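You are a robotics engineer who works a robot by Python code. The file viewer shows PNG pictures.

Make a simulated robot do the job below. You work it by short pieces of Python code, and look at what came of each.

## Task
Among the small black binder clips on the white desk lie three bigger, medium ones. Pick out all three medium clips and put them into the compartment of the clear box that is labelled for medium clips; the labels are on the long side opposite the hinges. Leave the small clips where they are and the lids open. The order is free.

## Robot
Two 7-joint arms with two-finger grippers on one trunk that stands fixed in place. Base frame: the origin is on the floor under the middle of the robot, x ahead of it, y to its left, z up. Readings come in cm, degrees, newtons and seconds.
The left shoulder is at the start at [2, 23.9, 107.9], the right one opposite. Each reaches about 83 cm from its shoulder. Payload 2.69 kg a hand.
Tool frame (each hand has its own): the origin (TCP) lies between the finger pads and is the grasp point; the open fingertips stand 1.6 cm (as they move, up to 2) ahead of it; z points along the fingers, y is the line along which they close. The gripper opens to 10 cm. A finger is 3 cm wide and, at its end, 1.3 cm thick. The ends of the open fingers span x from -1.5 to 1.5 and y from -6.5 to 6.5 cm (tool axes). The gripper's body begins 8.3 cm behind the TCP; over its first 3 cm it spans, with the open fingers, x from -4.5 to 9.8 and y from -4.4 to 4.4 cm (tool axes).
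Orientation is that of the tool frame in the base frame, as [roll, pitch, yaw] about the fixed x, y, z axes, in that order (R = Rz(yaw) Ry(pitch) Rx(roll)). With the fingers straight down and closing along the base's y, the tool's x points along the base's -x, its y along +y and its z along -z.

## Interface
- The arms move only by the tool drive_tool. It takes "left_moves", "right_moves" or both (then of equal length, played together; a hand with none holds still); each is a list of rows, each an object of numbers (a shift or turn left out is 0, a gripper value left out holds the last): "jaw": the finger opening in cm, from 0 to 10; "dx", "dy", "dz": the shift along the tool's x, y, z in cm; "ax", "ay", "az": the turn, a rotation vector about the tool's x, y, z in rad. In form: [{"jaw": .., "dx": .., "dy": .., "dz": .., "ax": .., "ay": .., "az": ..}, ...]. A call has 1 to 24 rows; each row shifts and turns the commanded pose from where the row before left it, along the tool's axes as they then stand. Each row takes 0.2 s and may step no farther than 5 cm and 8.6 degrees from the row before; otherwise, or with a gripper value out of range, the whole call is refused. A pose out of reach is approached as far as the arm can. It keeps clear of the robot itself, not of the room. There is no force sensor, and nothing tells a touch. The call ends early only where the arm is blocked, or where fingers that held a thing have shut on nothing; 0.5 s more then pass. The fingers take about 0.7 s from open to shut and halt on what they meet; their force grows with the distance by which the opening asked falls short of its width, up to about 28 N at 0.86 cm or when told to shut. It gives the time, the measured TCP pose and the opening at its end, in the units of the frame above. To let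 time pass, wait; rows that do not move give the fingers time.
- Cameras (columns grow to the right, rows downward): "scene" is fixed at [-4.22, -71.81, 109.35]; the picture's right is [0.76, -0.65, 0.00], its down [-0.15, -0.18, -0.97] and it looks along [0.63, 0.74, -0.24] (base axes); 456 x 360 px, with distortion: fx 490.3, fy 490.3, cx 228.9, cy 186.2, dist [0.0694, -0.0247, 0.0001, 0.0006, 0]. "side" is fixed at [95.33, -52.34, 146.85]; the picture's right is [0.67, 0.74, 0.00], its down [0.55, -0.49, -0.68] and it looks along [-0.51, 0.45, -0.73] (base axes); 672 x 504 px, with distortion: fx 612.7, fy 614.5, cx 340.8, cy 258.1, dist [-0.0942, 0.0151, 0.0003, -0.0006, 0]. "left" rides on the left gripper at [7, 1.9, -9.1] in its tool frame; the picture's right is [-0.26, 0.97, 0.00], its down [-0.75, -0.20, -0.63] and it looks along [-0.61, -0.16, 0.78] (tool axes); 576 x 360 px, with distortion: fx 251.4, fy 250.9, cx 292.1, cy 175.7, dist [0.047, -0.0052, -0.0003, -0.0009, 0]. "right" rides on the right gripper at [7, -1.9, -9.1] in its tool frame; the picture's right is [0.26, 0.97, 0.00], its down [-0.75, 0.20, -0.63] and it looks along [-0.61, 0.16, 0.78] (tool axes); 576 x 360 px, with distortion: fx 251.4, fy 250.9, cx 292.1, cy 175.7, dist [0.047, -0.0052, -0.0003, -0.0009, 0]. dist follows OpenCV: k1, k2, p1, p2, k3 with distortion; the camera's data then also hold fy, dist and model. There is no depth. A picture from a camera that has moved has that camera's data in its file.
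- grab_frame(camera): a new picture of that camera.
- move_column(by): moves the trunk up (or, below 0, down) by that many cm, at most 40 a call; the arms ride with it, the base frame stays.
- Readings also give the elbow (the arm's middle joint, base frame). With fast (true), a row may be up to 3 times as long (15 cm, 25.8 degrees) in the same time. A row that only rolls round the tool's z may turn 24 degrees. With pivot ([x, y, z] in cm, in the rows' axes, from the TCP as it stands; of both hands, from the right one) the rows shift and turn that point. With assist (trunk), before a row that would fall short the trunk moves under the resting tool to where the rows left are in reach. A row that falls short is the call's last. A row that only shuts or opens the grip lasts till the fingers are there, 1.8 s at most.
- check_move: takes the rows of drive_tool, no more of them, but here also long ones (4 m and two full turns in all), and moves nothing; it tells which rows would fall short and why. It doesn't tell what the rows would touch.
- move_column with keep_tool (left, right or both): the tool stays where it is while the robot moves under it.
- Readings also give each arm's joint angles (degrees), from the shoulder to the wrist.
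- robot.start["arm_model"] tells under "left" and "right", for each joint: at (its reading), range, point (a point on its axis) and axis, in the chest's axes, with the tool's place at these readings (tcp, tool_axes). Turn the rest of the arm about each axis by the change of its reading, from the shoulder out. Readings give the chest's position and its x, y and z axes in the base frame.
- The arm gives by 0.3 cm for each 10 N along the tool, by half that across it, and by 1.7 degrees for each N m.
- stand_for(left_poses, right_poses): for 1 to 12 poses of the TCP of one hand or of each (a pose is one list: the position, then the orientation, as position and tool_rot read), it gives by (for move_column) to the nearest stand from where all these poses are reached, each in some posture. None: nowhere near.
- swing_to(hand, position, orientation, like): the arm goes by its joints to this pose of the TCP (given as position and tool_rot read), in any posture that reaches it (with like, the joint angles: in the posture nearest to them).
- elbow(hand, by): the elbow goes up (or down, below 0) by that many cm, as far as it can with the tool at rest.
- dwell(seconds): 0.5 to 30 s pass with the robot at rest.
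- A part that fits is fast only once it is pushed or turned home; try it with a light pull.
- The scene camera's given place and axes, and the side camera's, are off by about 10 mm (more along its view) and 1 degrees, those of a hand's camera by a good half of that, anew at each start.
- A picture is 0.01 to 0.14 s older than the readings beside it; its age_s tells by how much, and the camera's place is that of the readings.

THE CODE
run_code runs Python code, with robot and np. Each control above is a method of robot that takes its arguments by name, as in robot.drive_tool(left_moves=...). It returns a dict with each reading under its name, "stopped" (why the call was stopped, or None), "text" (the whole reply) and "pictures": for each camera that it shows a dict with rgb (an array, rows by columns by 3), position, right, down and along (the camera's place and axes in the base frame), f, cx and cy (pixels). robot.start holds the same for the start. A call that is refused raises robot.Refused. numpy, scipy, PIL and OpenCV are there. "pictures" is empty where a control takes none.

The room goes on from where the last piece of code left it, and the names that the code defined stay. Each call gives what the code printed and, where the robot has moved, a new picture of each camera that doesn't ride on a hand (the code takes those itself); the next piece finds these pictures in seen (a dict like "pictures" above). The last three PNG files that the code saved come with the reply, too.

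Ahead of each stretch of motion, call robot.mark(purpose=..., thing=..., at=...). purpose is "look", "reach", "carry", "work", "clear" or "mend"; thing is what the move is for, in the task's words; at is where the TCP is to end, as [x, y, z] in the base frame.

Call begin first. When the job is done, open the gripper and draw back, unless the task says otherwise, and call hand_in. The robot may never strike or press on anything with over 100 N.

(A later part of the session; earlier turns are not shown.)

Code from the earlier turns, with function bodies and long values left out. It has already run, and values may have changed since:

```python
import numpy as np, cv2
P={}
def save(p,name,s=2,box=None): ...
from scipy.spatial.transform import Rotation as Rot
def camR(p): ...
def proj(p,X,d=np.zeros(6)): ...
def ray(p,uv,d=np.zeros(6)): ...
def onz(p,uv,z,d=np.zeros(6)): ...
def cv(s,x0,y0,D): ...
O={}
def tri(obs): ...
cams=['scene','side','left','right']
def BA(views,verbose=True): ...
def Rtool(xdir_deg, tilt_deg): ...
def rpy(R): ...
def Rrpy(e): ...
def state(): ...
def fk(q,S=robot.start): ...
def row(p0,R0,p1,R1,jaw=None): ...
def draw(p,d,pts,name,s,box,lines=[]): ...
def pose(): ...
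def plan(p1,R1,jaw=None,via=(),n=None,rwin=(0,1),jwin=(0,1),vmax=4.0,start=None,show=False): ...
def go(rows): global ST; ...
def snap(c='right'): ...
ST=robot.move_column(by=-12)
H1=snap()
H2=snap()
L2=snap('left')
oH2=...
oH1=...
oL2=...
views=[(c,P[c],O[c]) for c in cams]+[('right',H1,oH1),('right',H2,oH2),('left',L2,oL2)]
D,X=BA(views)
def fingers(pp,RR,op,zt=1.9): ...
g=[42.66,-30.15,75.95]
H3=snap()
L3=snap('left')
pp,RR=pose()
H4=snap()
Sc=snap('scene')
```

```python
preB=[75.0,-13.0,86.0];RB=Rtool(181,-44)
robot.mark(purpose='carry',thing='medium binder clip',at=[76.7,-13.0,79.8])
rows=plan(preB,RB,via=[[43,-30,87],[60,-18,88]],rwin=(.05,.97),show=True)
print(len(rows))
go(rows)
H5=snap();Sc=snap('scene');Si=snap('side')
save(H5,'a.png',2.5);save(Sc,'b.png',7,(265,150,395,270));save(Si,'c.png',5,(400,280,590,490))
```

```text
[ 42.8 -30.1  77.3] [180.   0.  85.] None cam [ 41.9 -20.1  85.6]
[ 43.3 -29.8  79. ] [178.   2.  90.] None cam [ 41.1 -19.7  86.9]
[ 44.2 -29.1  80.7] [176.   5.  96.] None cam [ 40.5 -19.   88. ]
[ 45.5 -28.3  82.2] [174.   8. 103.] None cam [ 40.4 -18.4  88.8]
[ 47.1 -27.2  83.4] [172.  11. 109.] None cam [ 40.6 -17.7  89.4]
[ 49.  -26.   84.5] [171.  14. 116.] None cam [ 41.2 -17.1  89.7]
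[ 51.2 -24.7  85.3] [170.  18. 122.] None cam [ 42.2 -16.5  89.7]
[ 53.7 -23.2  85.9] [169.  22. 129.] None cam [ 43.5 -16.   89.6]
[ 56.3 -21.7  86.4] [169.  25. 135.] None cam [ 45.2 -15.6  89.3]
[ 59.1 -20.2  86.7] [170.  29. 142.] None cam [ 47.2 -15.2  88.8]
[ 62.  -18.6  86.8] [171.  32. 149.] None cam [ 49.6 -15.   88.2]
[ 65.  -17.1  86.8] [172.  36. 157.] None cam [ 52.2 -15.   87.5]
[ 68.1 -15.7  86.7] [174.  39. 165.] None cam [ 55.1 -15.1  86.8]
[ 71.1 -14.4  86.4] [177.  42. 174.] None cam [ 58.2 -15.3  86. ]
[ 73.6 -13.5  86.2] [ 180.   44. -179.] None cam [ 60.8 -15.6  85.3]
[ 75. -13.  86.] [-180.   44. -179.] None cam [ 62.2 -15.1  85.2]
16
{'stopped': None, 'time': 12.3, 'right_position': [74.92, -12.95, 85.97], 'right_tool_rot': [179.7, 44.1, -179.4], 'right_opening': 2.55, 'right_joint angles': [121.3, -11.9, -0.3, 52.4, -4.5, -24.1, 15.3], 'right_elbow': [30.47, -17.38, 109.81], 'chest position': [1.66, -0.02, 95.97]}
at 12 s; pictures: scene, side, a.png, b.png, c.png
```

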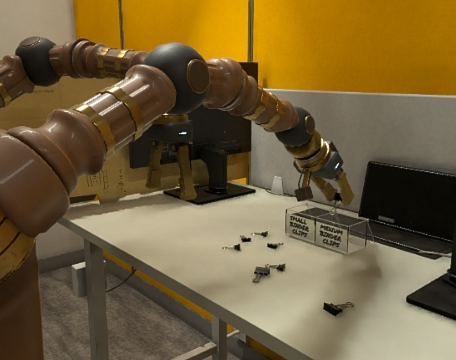

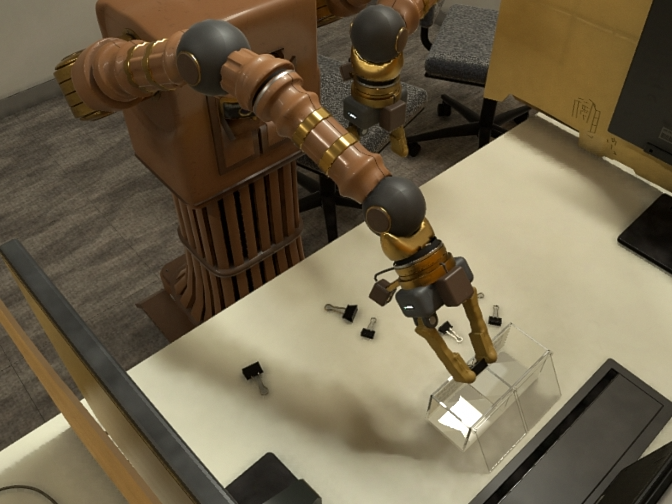

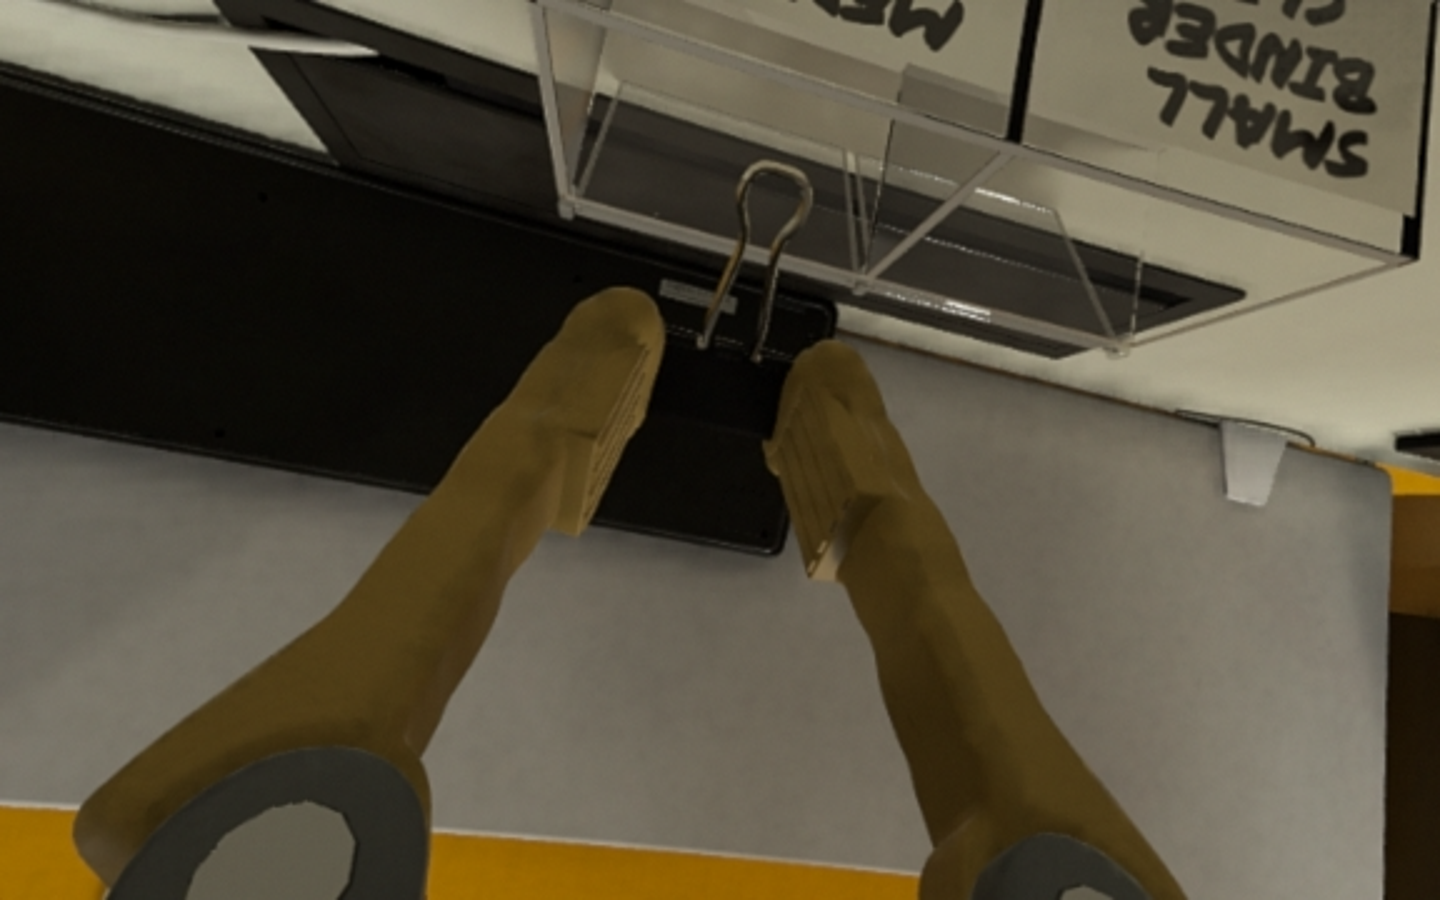

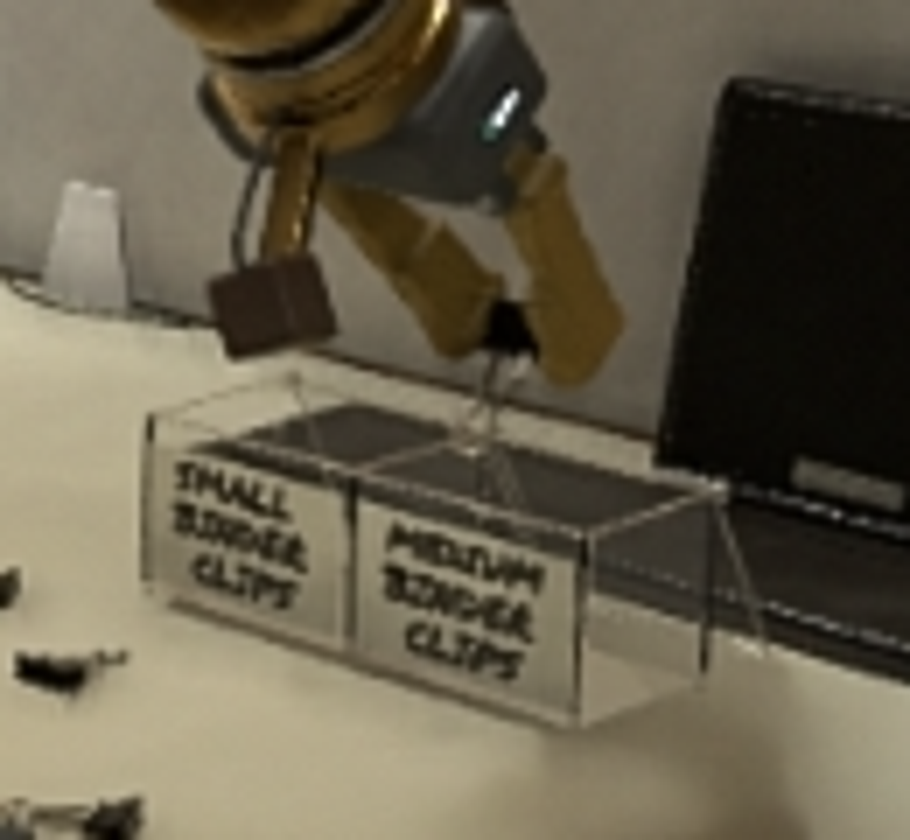

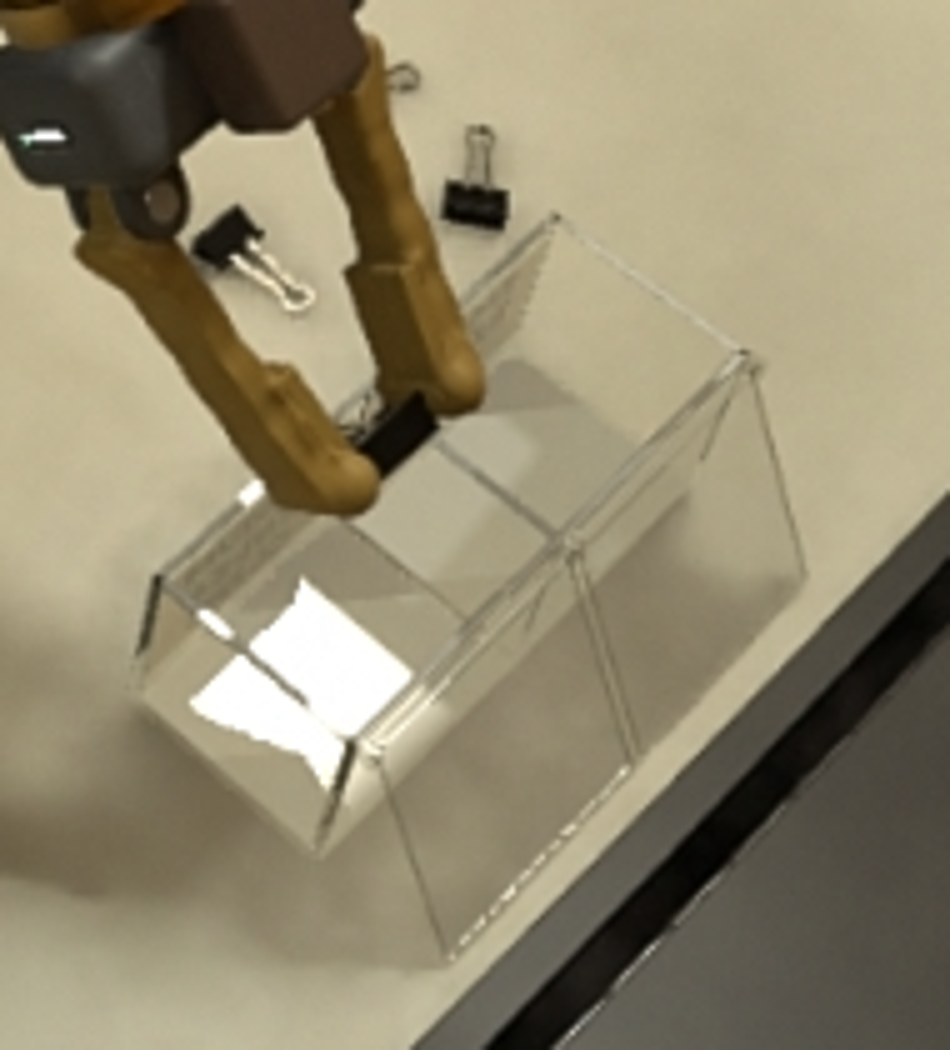

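```python
oH5=cv(2.5,0,0,dict(FM=(1010,151),FL=(1410,260),BL=(1116,345),BM=(862,278),BR=(570,201),FR=(537,-3),ht=(775,166)))
oH3=cv(4,160,20,dict(Ab1=(392,576),Ab2=(590,620),Am1=(421,439),Am2=(627,494),At=(598,190),Al=(594,240)))
views+= [('right',H5,oH5),('right',H3,oH3),('scene',Sc,cv(7,265,150,dict(ht=(473,452))))]
D,X=BA(views)
pp,RR=pose()
print('handle tip in tool',RR.T@(X['ht']-pp))
rim=[[X[k] for k in ['FR','FM','BM','BR','FR']]]
draw(H5,D['right'],[pp],'a.png',3,(160,0,576,260),fingers(pp,RR,2.55)+rim)
draw(Sc,D['scene'],[pp],'b.png',7,(265,150,395,270),fingers(pp,RR,2.55)+rim)
draw(Si,D['side'],[pp],'c.png',5,(400,280,590,490),fingers(pp,RR,2.55)+rim)
for t in [38,40,42]:
    print(t,robot.check_move(right_moves=plan([76.9,-13,79.5],Rtool(181,-t)))['text'])
```

```text
rms 0.48284495426582
scene [-0.27 -0.11 -2.07] [ 0.43 -0.12 -0.62]
side [ 0.54 -0.46 -0.9 ] [ 0.22 -0.22 -0.14]
left [0.27 0.19 0.81] [ 0.6  -0.81  0.38]
right [ 0.3  -0.08  0.32] [-0.12  0.22 -0.64]
A [ 42.76 -30.14  74.08] [ 42.89 -30.43  73.81] [0.07 0.07 0.25]
Ab1 [ 41.37 -30.64  74.81] [ 41.   -30.72  74.8 ] [0.05 0.08 0.23]
Ab2 [ 43.94 -30.91  74.79] [ 43.76 -31.17  74.73] [0.05 0.06 0.22]
Al [ 43.07 -26.54  73.83] [ 43.11 -26.82  73.63] [0.05 0.04 0.23]
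Am1 [ 41.52 -29.16  74.02] [ 41.35 -29.37  73.95] [0.05 0.07 0.26]
Am2 [ 44.1  -29.39  74.12] [ 43.99 -29.67  73.89] [0.06 0.06 0.25]
At [ 42.99 -26.02  73.91] [ 42.86 -26.13  73.69] [0.05 0.05 0.29]
B [ 52.28 -30.17  74.15] [ 52.48 -30.53  73.97] [0.08 0.06 0.22]
BL [80.02 -0.63 80.11] [80.66 -0.59 79.91] [0.19 0.12 0.19]
BM [80.02 -8.87 80.13] [80.71 -9.05 79.96] [0.17 0.07 0.18]
BR [ 80.15 -17.02  80.13] [ 80.73 -17.37  80.05] [0.17 0.06 0.17]
Bbb1 [ 51.88 -28.8   73.76] [ 51.83 -29.1   73.57] [0.09 0.04 0.24]
Bbb2 [ 51.45 -31.37  73.75] [ 51.35 -31.65  73.61] [0.09 0.05 0.24]
Bl [ 55.84 -30.83  73.96] [ 56.04 -31.17  73.73] [0.09 0.05 0.22]
Bm1 [ 53.44 -29.09  74.29] [ 53.79 -29.52  73.63] [0.17 0.07 0.31]
Bm2 [ 52.85 -31.51  74.5 ] [ 53.1  -31.99  73.98] [0.14 0.08 0.28]
C [ 53.85 -12.9   74.22] [ 54.2  -13.13  73.77] [0.1  0.08 0.23]
Cl [ 50.73 -14.6   73.9 ] [ 51.03 -14.84  73.48] [0.09 0.08 0.24]
FL [73.32 -0.47 79.92] [73.86 -0.54 79.6 ] [0.14 0.12 0.18]
FM [73.64 -8.86 79.91] [74.12 -9.03 79.58] [0.15 0.07 0.18]
FR [ 73.69 -17.18  79.98] [ 74.15 -17.46  79.74] [0.14 0.05 0.18]
bFR [ 73.71 -17.15  74.08] [ 73.78 -17.66  73.78] [0.15 0.08 0.22]
card [ 42.89 -53.18  74.18] [ 42.45 -53.61  74.2 ] [0.08 0.13 0.2 ]
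ht [ 73.65 -13.01  81.5 ] [ 74.14 -13.03  80.72] [0.27 0.07 0.22]
s1 [ 58.34 -13.47  74.  ] [ 58.75 -13.73  73.63] [0.1  0.07 0.22]
s1l [ 57.06 -11.19  73.87] [ 57.52 -11.46  73.55] [0.11 0.07 0.22]
s2 [ 5.907e+01 -7.000e-02  7.399e+01] [ 5.954e+01 -7.000e-02  7.334e+01] [0.13 0.11 0.23]
s3 [63.75  2.33 74.06] [64.28  2.41 73.45] [0.14 0.11 0.23]
s4 [69.56  2.44 74.02] [70.11  2.58 73.49] [0.16 0.12 0.22]
s5 [65.31 -4.2  74.12] [65.86 -4.28 73.63] [0.14 0.09 0.22]
s5l [68.   -4.14 73.82] [68.48 -4.44 73.65] [0.16 0.13 0.22]
handle tip in tool [ 4.02450274 -0.05778832  2.3252971 ]
38 right hand would fall short: row 3, 4 (row 3: the arm is stretched; short by 0.3 cm and 0.0 degrees; no clear posture reaches the last pose from here; it does with the tool turned by [1.0, -30.0, 0.0] degrees about the base axes; with assist the robot looks for a place from which the rows are in reach)
40 right hand would fall short: row 4 (row 4: the arm is stretched; short by 0.6 cm and 0.0 degrees; no clear posture reaches the last pose from here; it does with the tool turned by [1.0, -30.0, 0.0] degrees about the base axes; with assist the robot looks for a place from which the rows are in reach)
42 every row is in reach
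at 12 s; pictures: scene, side, a.png, b.png, c.png
```

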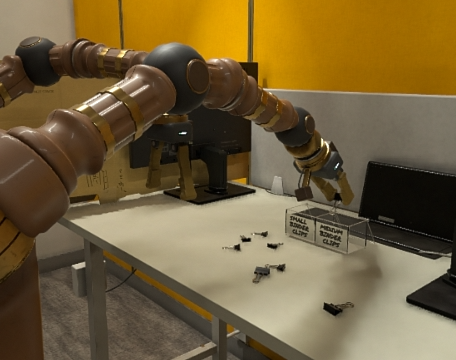

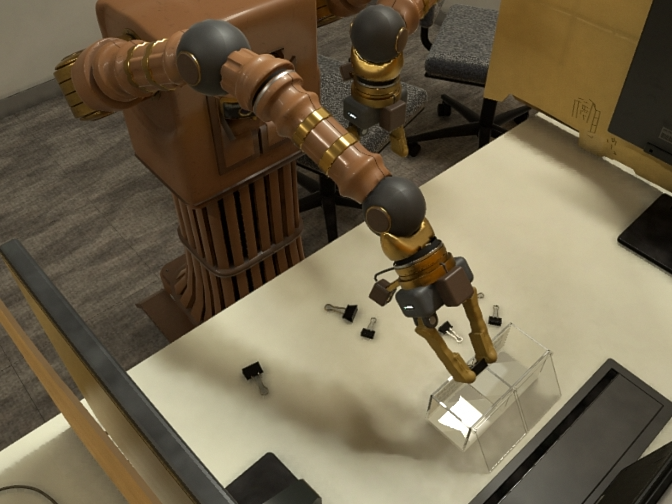

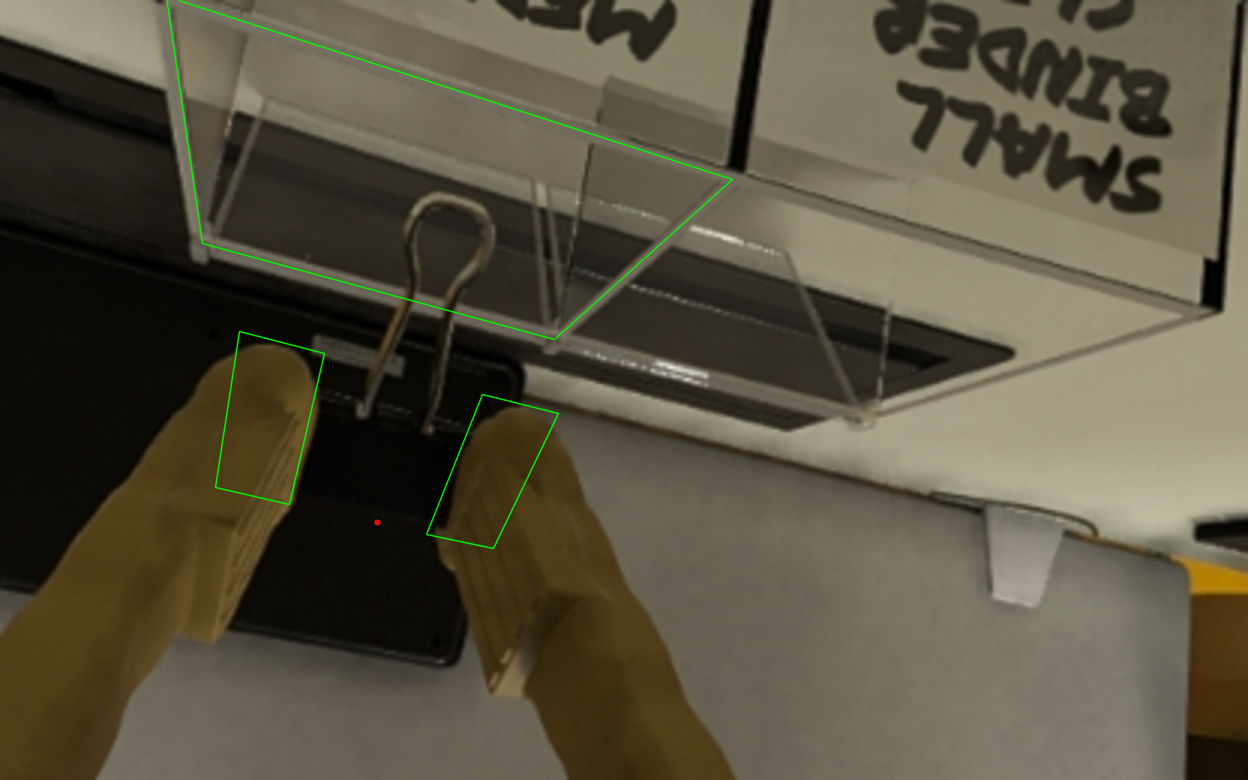

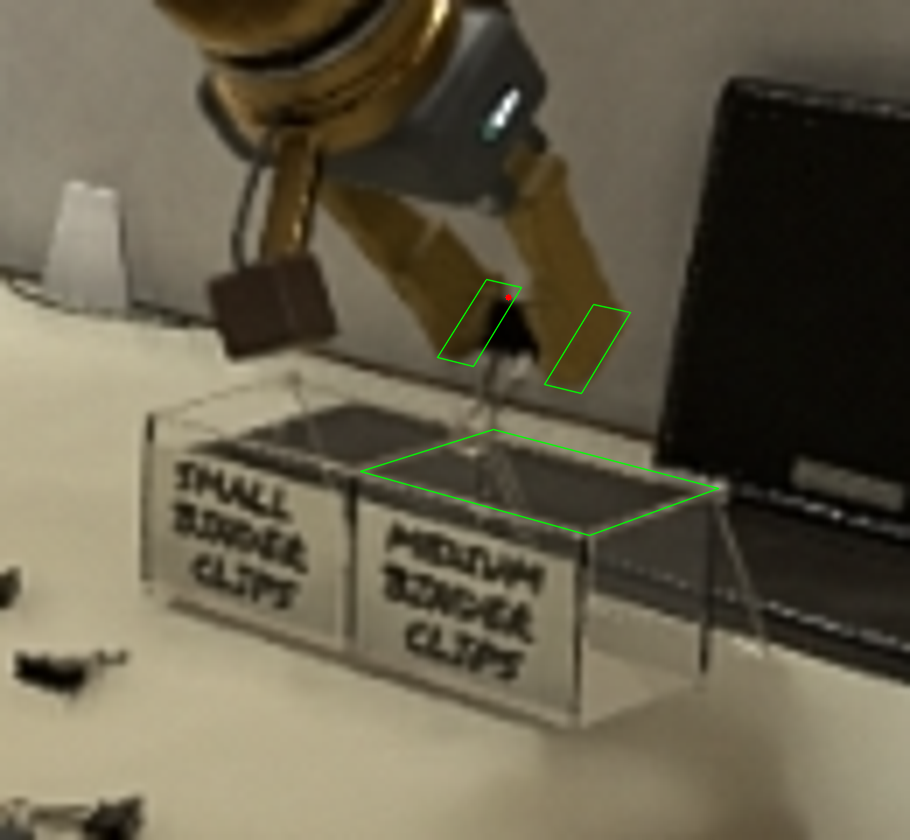

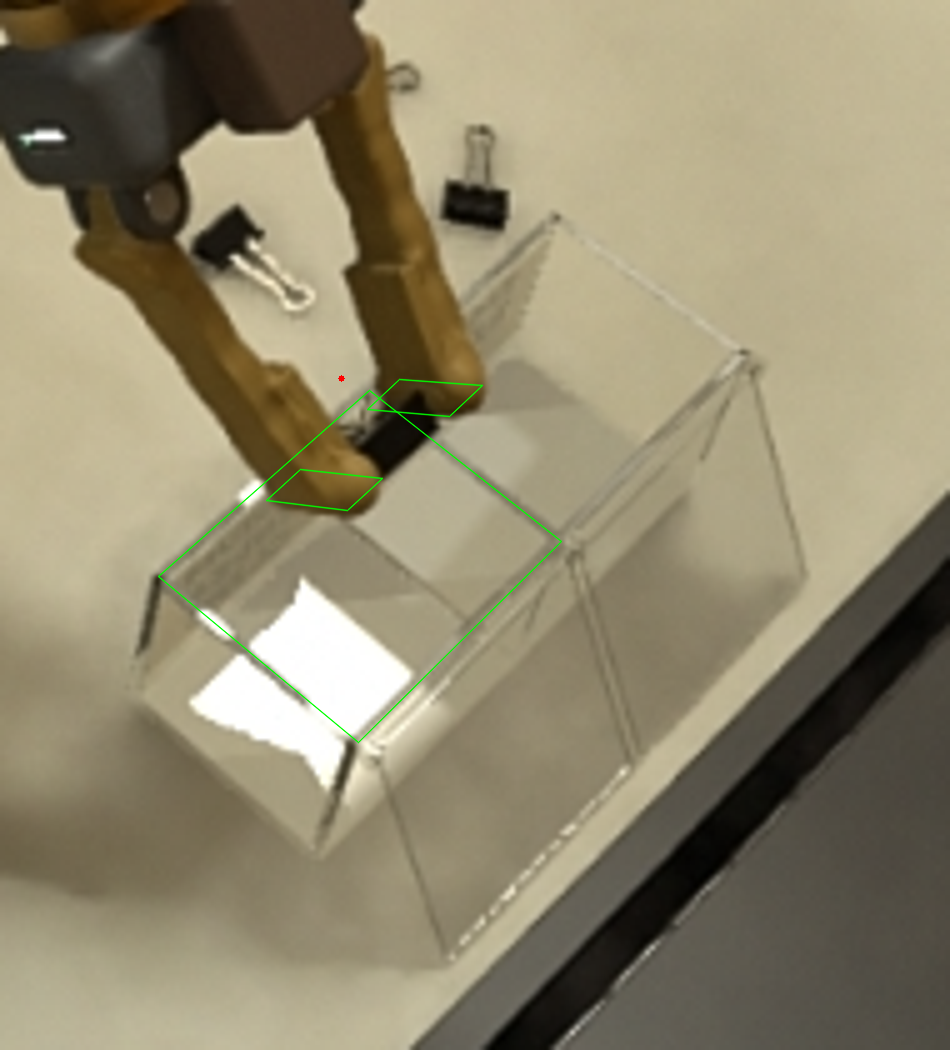

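```python
rel=[76.85,-13.0,79.6]
robot.mark(purpose='carry',thing='medium binder clip',at=rel)
go(plan(rel,RB,via=[[76.7,-13,84]],vmax=2))
def look3():
    global H,Sc,Si
    H=snap();Sc=snap('scene');Si=snap('side')
    save(H,'a.png',2);save(Sc,'b.png',7,(265,150,395,270));save(Si,'c.png',5,(400,280,590,490))
look3()
```

```text
{'stopped': None, 'time': 13.8, 'right_position': [76.84, -13.05, 79.42], 'right_tool_rot': [179.8, 43.8, -178.9], 'right_opening': 2.55, 'right_joint angles': [110.1, -11.5, -1.9, 42.5, -5.2, -23.2, 15.3], 'right_elbow': [32.65, -17.46, 104.1], 'chest position': [1.67, -0.02, 95.97]}
at 14 s; pictures: scene, side, a.png, b.png, c.png
```

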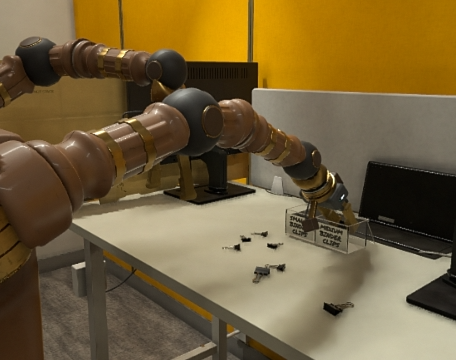

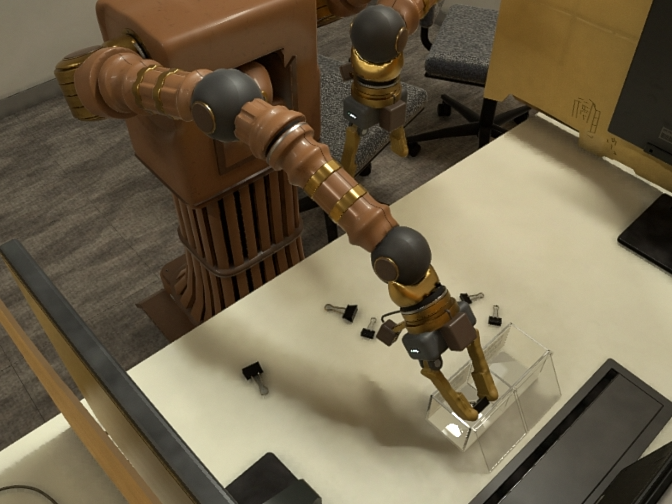

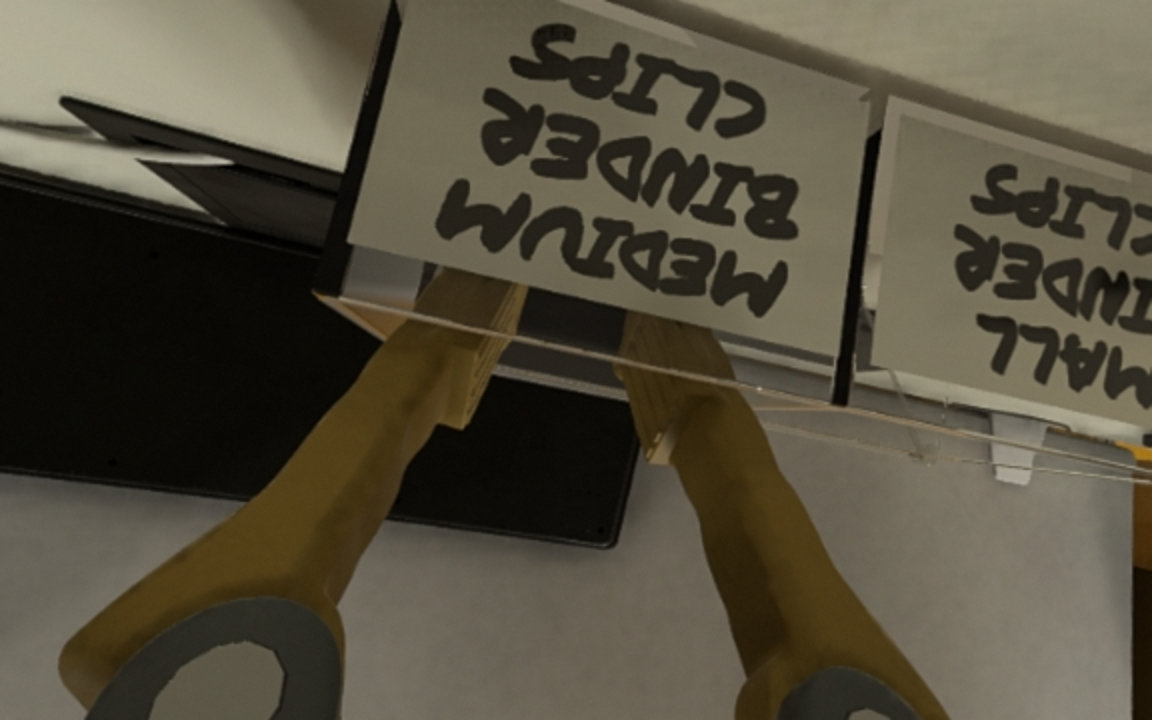

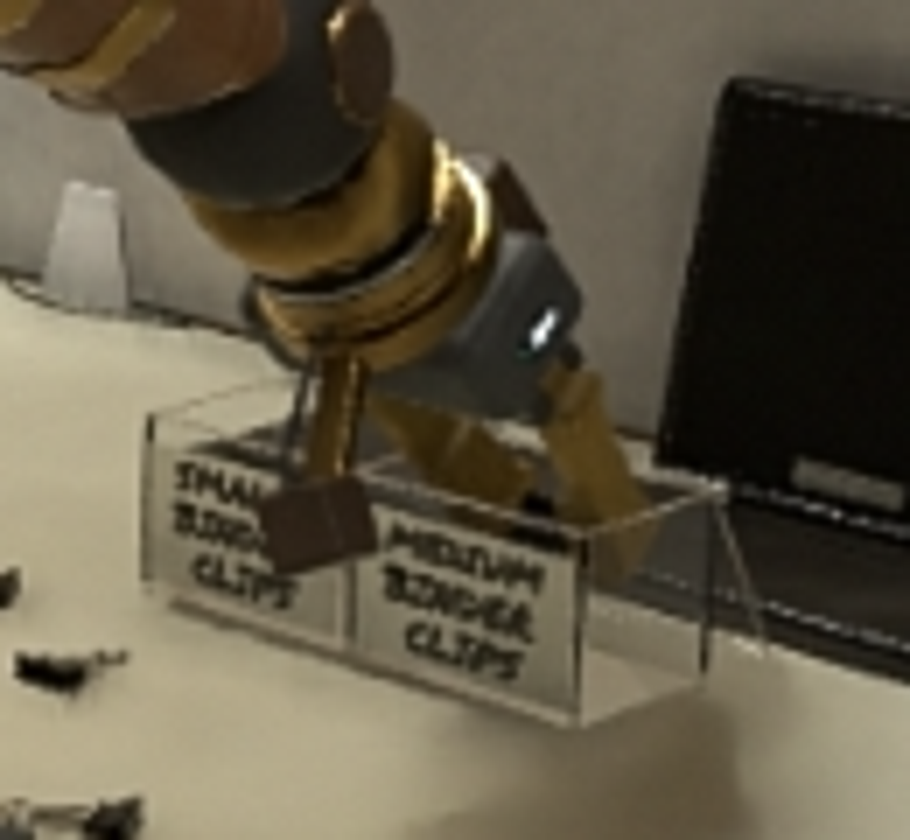

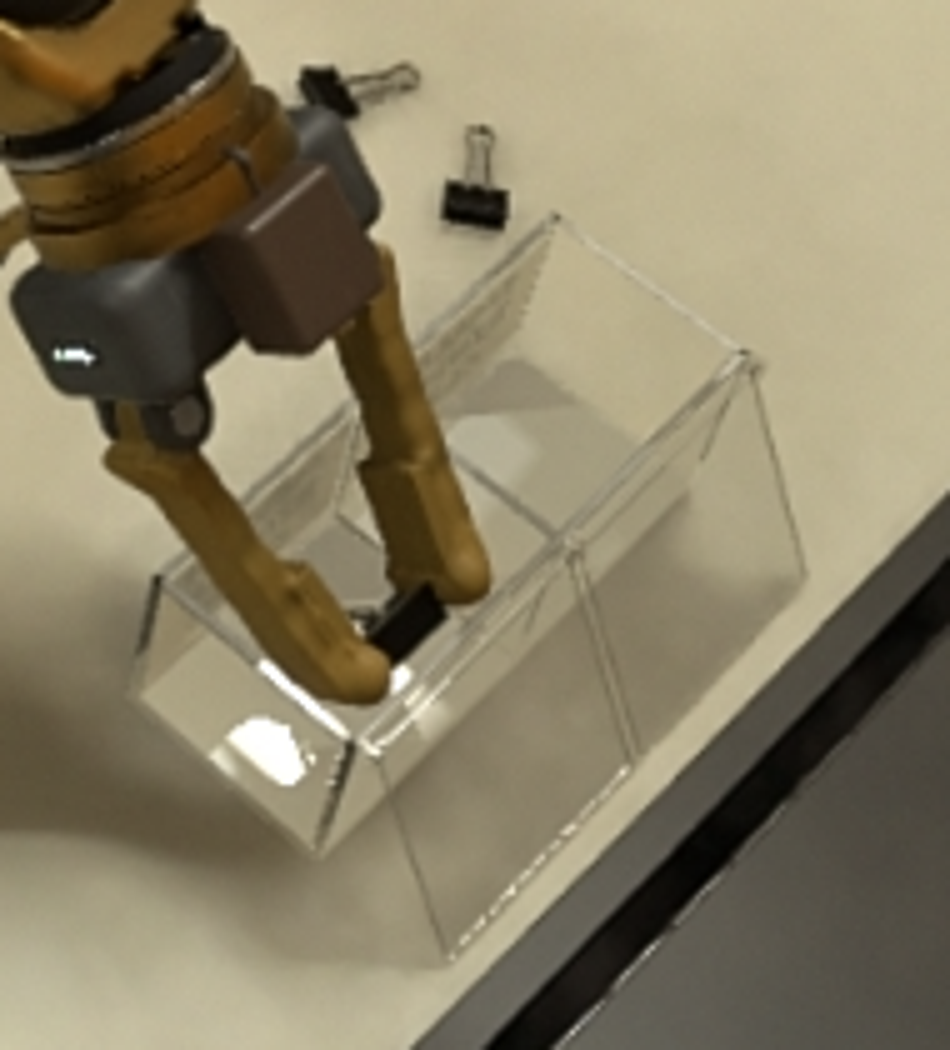

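```python
robot.mark(purpose='clear',thing='medium binder clip',at=rel)
go([dict(jaw=3.5),dict()])
Si0=snap('side')
robot.mark(purpose='reach',thing='medium binder clip',at=[53.9,-12.9,75.8])
rows=plan([53.9,-12.9,80.5],Rtool(208.6,0),via=[[75.5,-13,90],[54,-13,90]],rwin=(.2,.95),jaw=4.4,jwin=(.4,1),vmax=3.5,show=True)
go(rows)
H6=snap();Si=snap('side')
save(H6,'a.png',5,(220,10,420,210));save(Si,'c.png',5,(400,280,590,490))
```

```text
{'stopped': None, 'time': 14.5, 'right_position': [76.81, -13.0, 79.37], 'right_tool_rot': [179.8, 43.7, -178.9], 'right_opening': 3.47, 'right_joint angles': [110.0, -11.6, -2.0, 42.4, -5.2, -23.4, 15.5], 'right_elbow': [32.58, -17.76, 103.87], 'chest position': [1.67, -0.02, 95.97]}
[ 76.5 -13.   80.6] [ 180.   44. -179.] None cam [ 63.8 -15.2  79.9]
[ 75.4 -13.   83. ] [ 180.   44. -179.] None cam [ 62.6 -15.2  82.2]
[ 73.  -13.   85.2] [-179.   41. -177.] None cam [ 60.2 -15.5  84.9]
[ 70.  -13.   86.6] [-178.   35. -173.] None cam [ 57.5 -16.3  87.7]
[ 66.9 -13.   87.3] [-177.   30. -169.] 4.4 cam [ 54.7 -16.9  89.7]
[ 63.6 -13.   87.5] [-177.   24. -165.] 4.4 cam [ 52.  -17.6  91.2]
[ 60.4 -13.   87. ] [-177.   18. -162.] 4.4 cam [ 49.5 -18.1  92. ]
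[ 57.3 -13.   85.8] [-178.   12. -158.] 4.4 cam [ 47.5 -18.6  92.1]
[ 55.1 -12.9  83.9] [-179.    5. -154.] 4.4 cam [ 46.3 -19.   91.3]
[ 54.1 -12.9  81.8] [-180.    0. -151.] 4.4 cam [ 46.4 -19.3  90.1]
[ 53.9 -12.9  80.5] [-180.    0. -151.] 4.4 cam [ 46.2 -19.3  88.8]
{'stopped': None, 'time': 17.2, 'right_position': [54.05, -12.74, 80.63], 'right_tool_rot': [-179.9, -0.1, -151.6], 'right_opening': 4.34, 'right_joint angles': [134.2, -4.9, 13.8, 78.6, -8.3, -55.0, -10.6], 'right_elbow': [26.86, -20.35, 116.33], 'chest position': [1.67, -0.02, 95.97]}
at 17 s; pictures: scene, side, a.png, c.png
```

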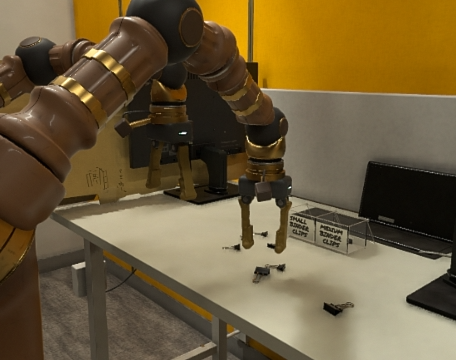

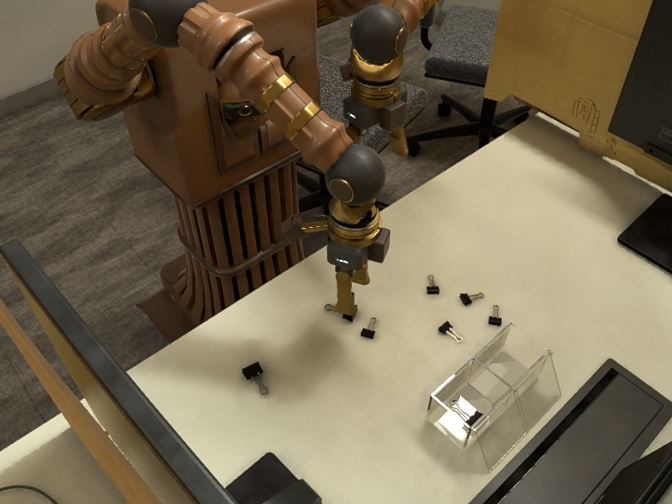

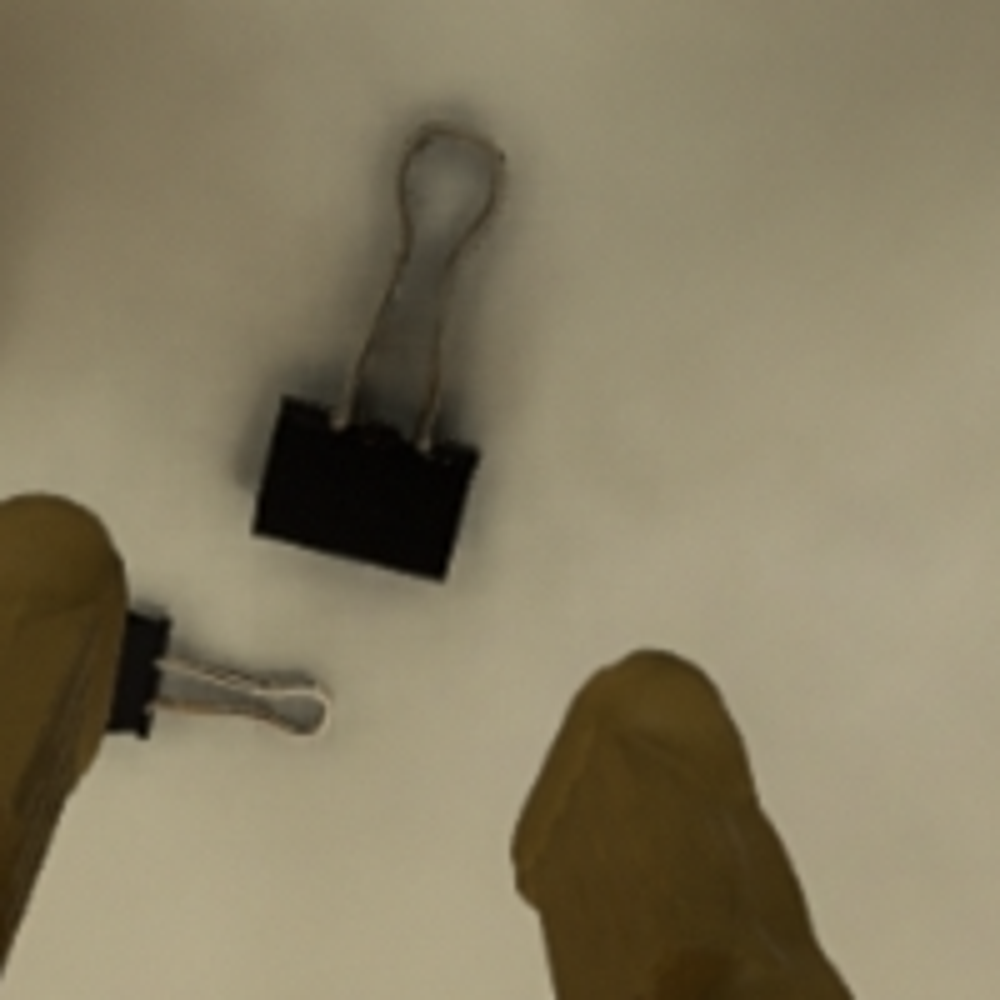

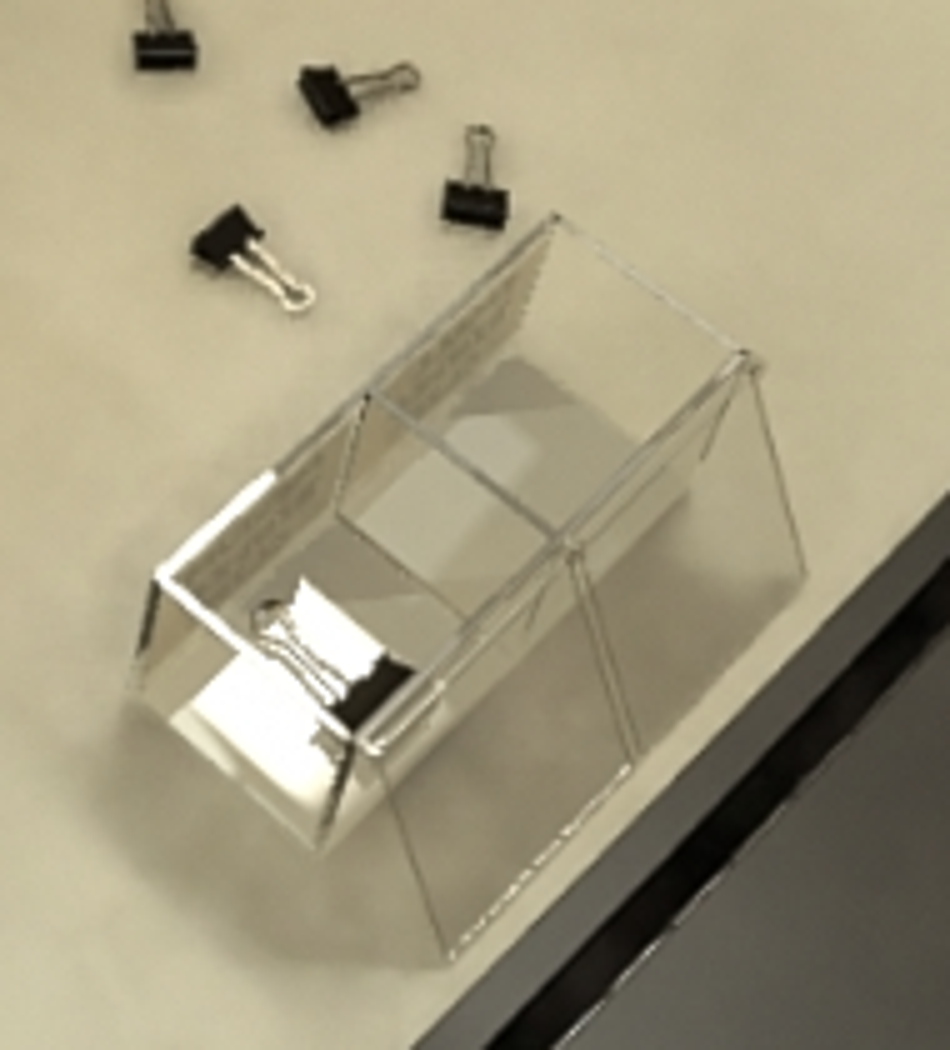

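```python
oH6=cv(5,220,10,dict(Cb1=(251,532),Cb2=(444,583),Cm1=(283,395),Cm2=(481,452),Cl=(452,180),s1l=(298,706),s1m1=(171,618),s1m2=(149,740)))
views.append(('right',H6,oH6))
D,X=BA(views,False)
print(D['right'],X['Cl'],X['s1l'],X['Al'],X['Ab1'])
for zb in [74.8,74.9]:
    c={k:onz(H6,oH6[k],zb if 'b' in k else zb-.75,D['right']) for k in oH6}
    print({k:v.round(2) for k,v in c.items()})
    bk=(c['Cb1']+c['Cb2'])/2;mo=(c['Cm1']+c['Cm2'])/2;w=c['Cb2']-c['Cb1']
    print('centre',(bk+mo)/2,'w',np.linalg.norm(w),np.linalg.norm(c['Cm1']-c['Cm2']),'head',np.degrees(np.arctan2(w[1],w[0]))+90,np.degrees(np.arctan2(*(c['Cl']-bk)[1::-1]))%360,'small w',np.linalg.norm(c['s1m1']-c['s1m2']))
```

```text
[ 0.18724258  0.2086906   0.12029954  0.00157716  0.00689206 -0.0111715 ] [ 50.49240609 -14.67405389  74.37263238] [ 56.82971357 -11.2425063   74.30112291] [ 42.9813056  -26.57015715  74.28759847] [ 41.30587447 -30.62830723  75.23644228]
{'Cb1': array([ 55.  , -13.64,  74.8 ]), 'Cb2': array([ 53.77, -11.34,  74.8 ]), 'Cm1': array([ 53.63, -14.37,  74.05]), 'Cm2': array([ 52.4 , -12.05,  74.05]), 'Cl': array([ 50.51, -14.6 ,  74.05]), 's1l': array([ 56.94, -11.12,  74.05]), 's1m1': array([ 57.09, -13.4 ,  74.05]), 's1m2': array([ 58.98, -12.32,  74.05])}
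centre [ 53.70027175 -12.84957768  74.425     ] w 2.6101597985300873 2.6293498136276026 head 208.12863175099926 208.54208020055037 small w 2.168427107069014
{'Cb1': array([ 54.96, -13.67,  74.9 ]), 'Cb2': array([ 53.74, -11.38,  74.9 ]), 'Cm1': array([ 53.6 , -14.39,  74.15]), 'Cm2': array([ 52.37, -12.08,  74.15]), 'Cl': array([ 50.49, -14.62,  74.15]), 's1l': array([ 56.89, -11.16,  74.15]), 's1m1': array([ 57.04, -13.42,  74.15]), 's1m2': array([ 58.91, -12.36,  74.15])}
centre [ 53.66840189 -12.8803876   74.525     ] w 2.5927789862962127 2.6126740353298574 head 208.1286317509992 208.5346056174236 small w 2.1546745780198604
at 17 s; pictures: none, as the robot has not moved
```

```python
g=[53.78,-12.87,75.85]
robot.mark(purpose='reach',thing='medium binder clip',at=g)
go(plan(g,Rtool(208.3,0),vmax=2))
H7=snap()
if abs(ST['right_position'][2]-75.85)<.2:
    go([dict(jaw=1.6)])
H8=snap();Sc=snap('scene')
save(H7,'a.png',4,(160,20,420,260));save(H8,'b.png',4,(160,20,420,260));save(Sc,'c.png',10,(220,225,310,300))
```

```text
{'stopped': None, 'time': 18.4, 'right_position': [53.95, -12.91, 75.97], 'right_tool_rot': [-179.9, -0.1, -151.6], 'right_opening': 4.34, 'right_joint angles': [129.8, -5.5, 12.8, 80.0, -8.8, -49.2, -10.3], 'right_elbow': [28.58, -19.94, 114.51], 'chest position': [1.66, -0.02, 95.97]}
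{'stopped': None, 'time': 19.1, 'right_position': [53.77, -12.96, 75.98], 'right_tool_rot': [-180.0, -0.1, -151.6], 'right_opening': 2.56, 'right_joint angles': [129.8, -5.5, 12.8, 80.2, -8.8, -49.0, -10.3], 'right_elbow': [28.58, -19.94, 114.51], 'chest position': [1.65, -0.01, 95.97]}
at 19 s; pictures: scene, side, a.png, b.png, c.png
```

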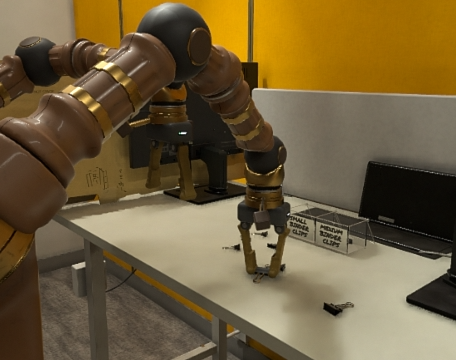

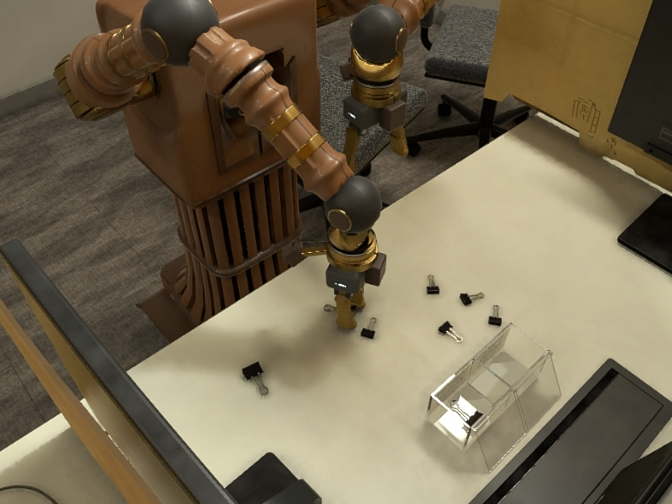

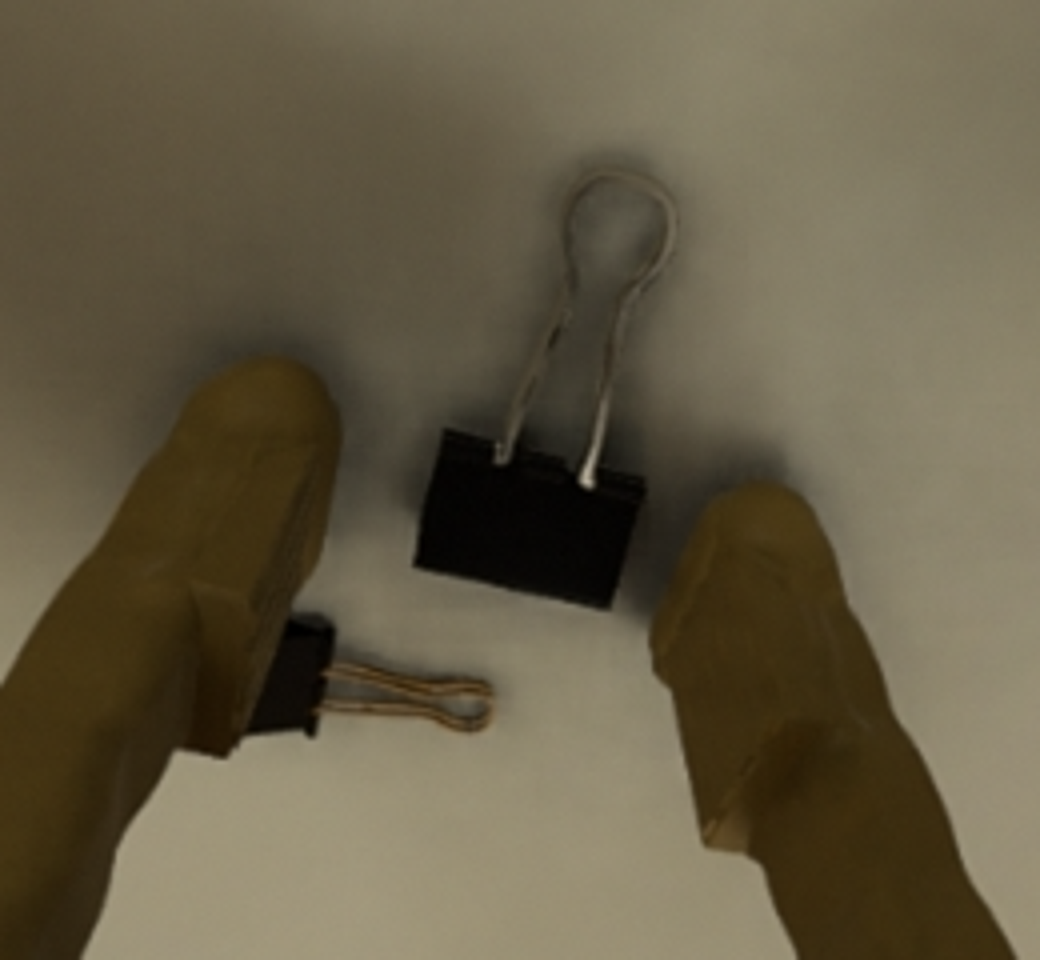

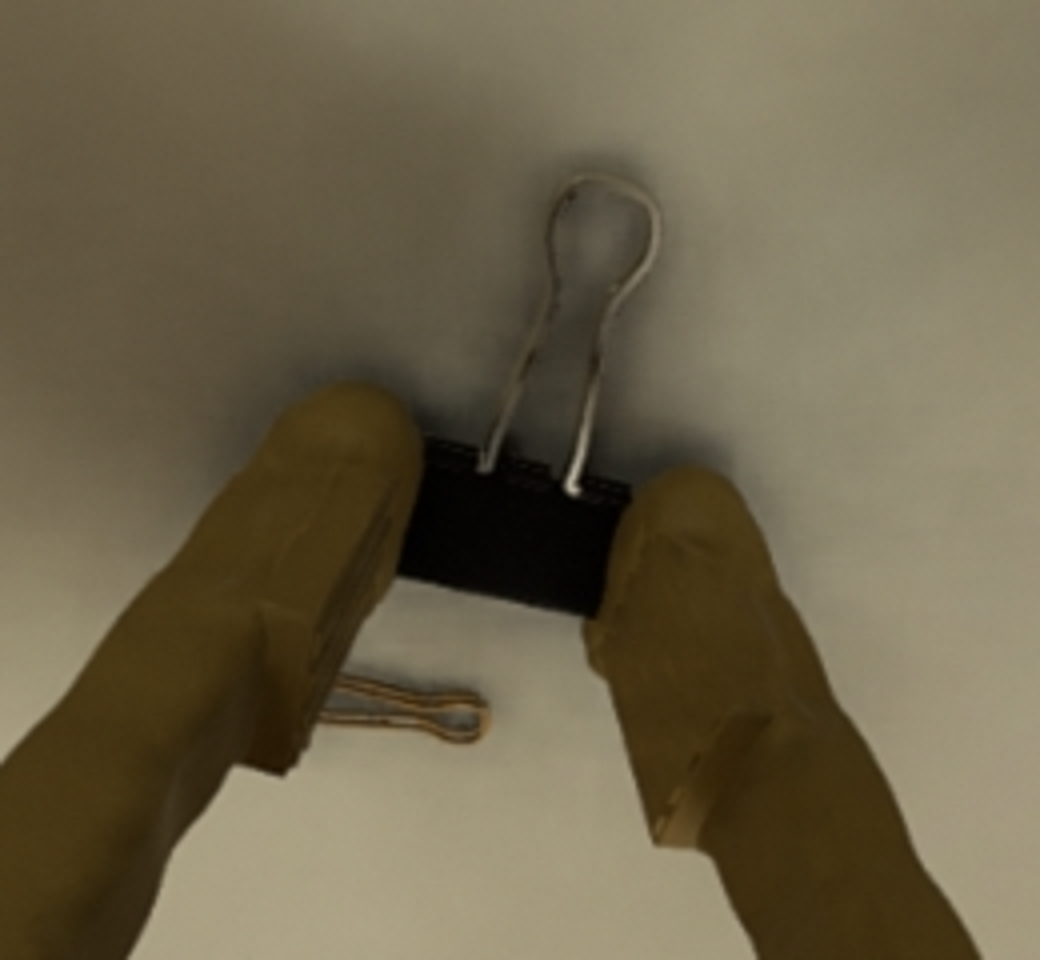

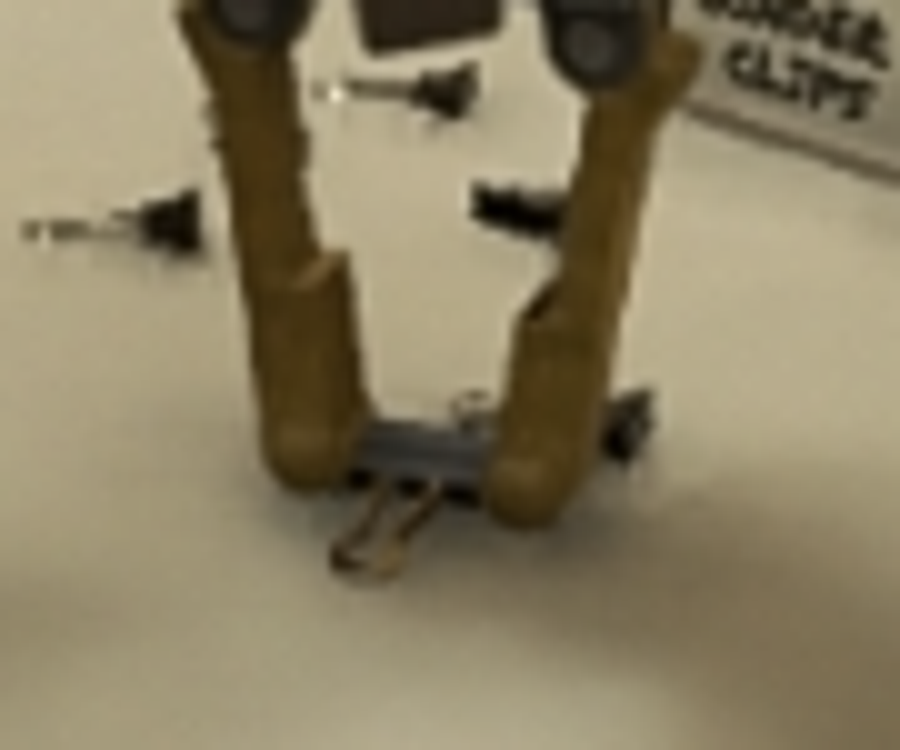

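```python
def trace(rows,pts):
    p,R=pose();out=[]
    for r in rows:
        p=p+R@np.array([r.get(k,0) for k in('dx','dy','dz')]);R=R@Rot.from_rotvec([r.get(k,0) for k in('ax','ay','az')]).as_matrix()
        out.append([p+R@np.array(v) for v in pts])
    return np.array(out)
rel=[76.85,-13.0,79.8]
rows=plan(rel,RB,via=[[54,-13,87],[67,-13,90],[77.5,-13,90],[76.9,-13,85]],rwin=(.05,.6),vmax=2.6)
T=trace(rows,[(0,0,0),(4.2,0,2.2),(-1.3,0,1.85)])
print(len(rows));print(T[:,:,[0,2]].reshape(len(rows),-1).round(1))
clear=np.interp(74.2,np.maximum.accumulate(T[:,1,0]),T[:,1,2])-80;print('clear',clear)
if clear>1.3 and T[T[:,2,2]<81,2,0].max()<79.3:
    robot.mark(purpose='carry',thing='medium binder clip',at=rel)
    go(rows);look3()
```

```text
16
[[53.8 76.9 50.1 74.8 55.  75.1]
 [54.2 78.8 50.5 76.6 55.4 77. ]
 [55.2 81.1 51.6 78.5 56.5 79.3]
 [56.7 83.  53.2 80.2 58.1 81.3]
 [58.5 84.6 55.2 81.5 60.1 83. ]
 [60.6 85.8 57.4 82.5 62.3 84.4]
 [62.8 86.8 59.8 83.2 64.6 85.6]
 [65.1 87.5 62.4 83.6 67.  86.4]
 [67.5 87.9 65.1 83.8 69.5 87. ]
 [69.9 88.  67.8 83.7 72.  87.3]
 [72.3 87.7 70.7 83.2 74.5 87.2]
 [74.5 86.8 73.  82.3 76.7 86.3]
 [76.1 85.  74.6 80.5 78.4 84.6]
 [76.8 82.7 75.3 78.2 79.  82.3]
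 [76.9 80.8 75.4 76.3 79.1 80.3]
 [76.8 79.8 75.4 75.3 79.1 79.4]]
clear 1.0036017285953136
at 19 s; pictures: none, as the robot has not moved
```

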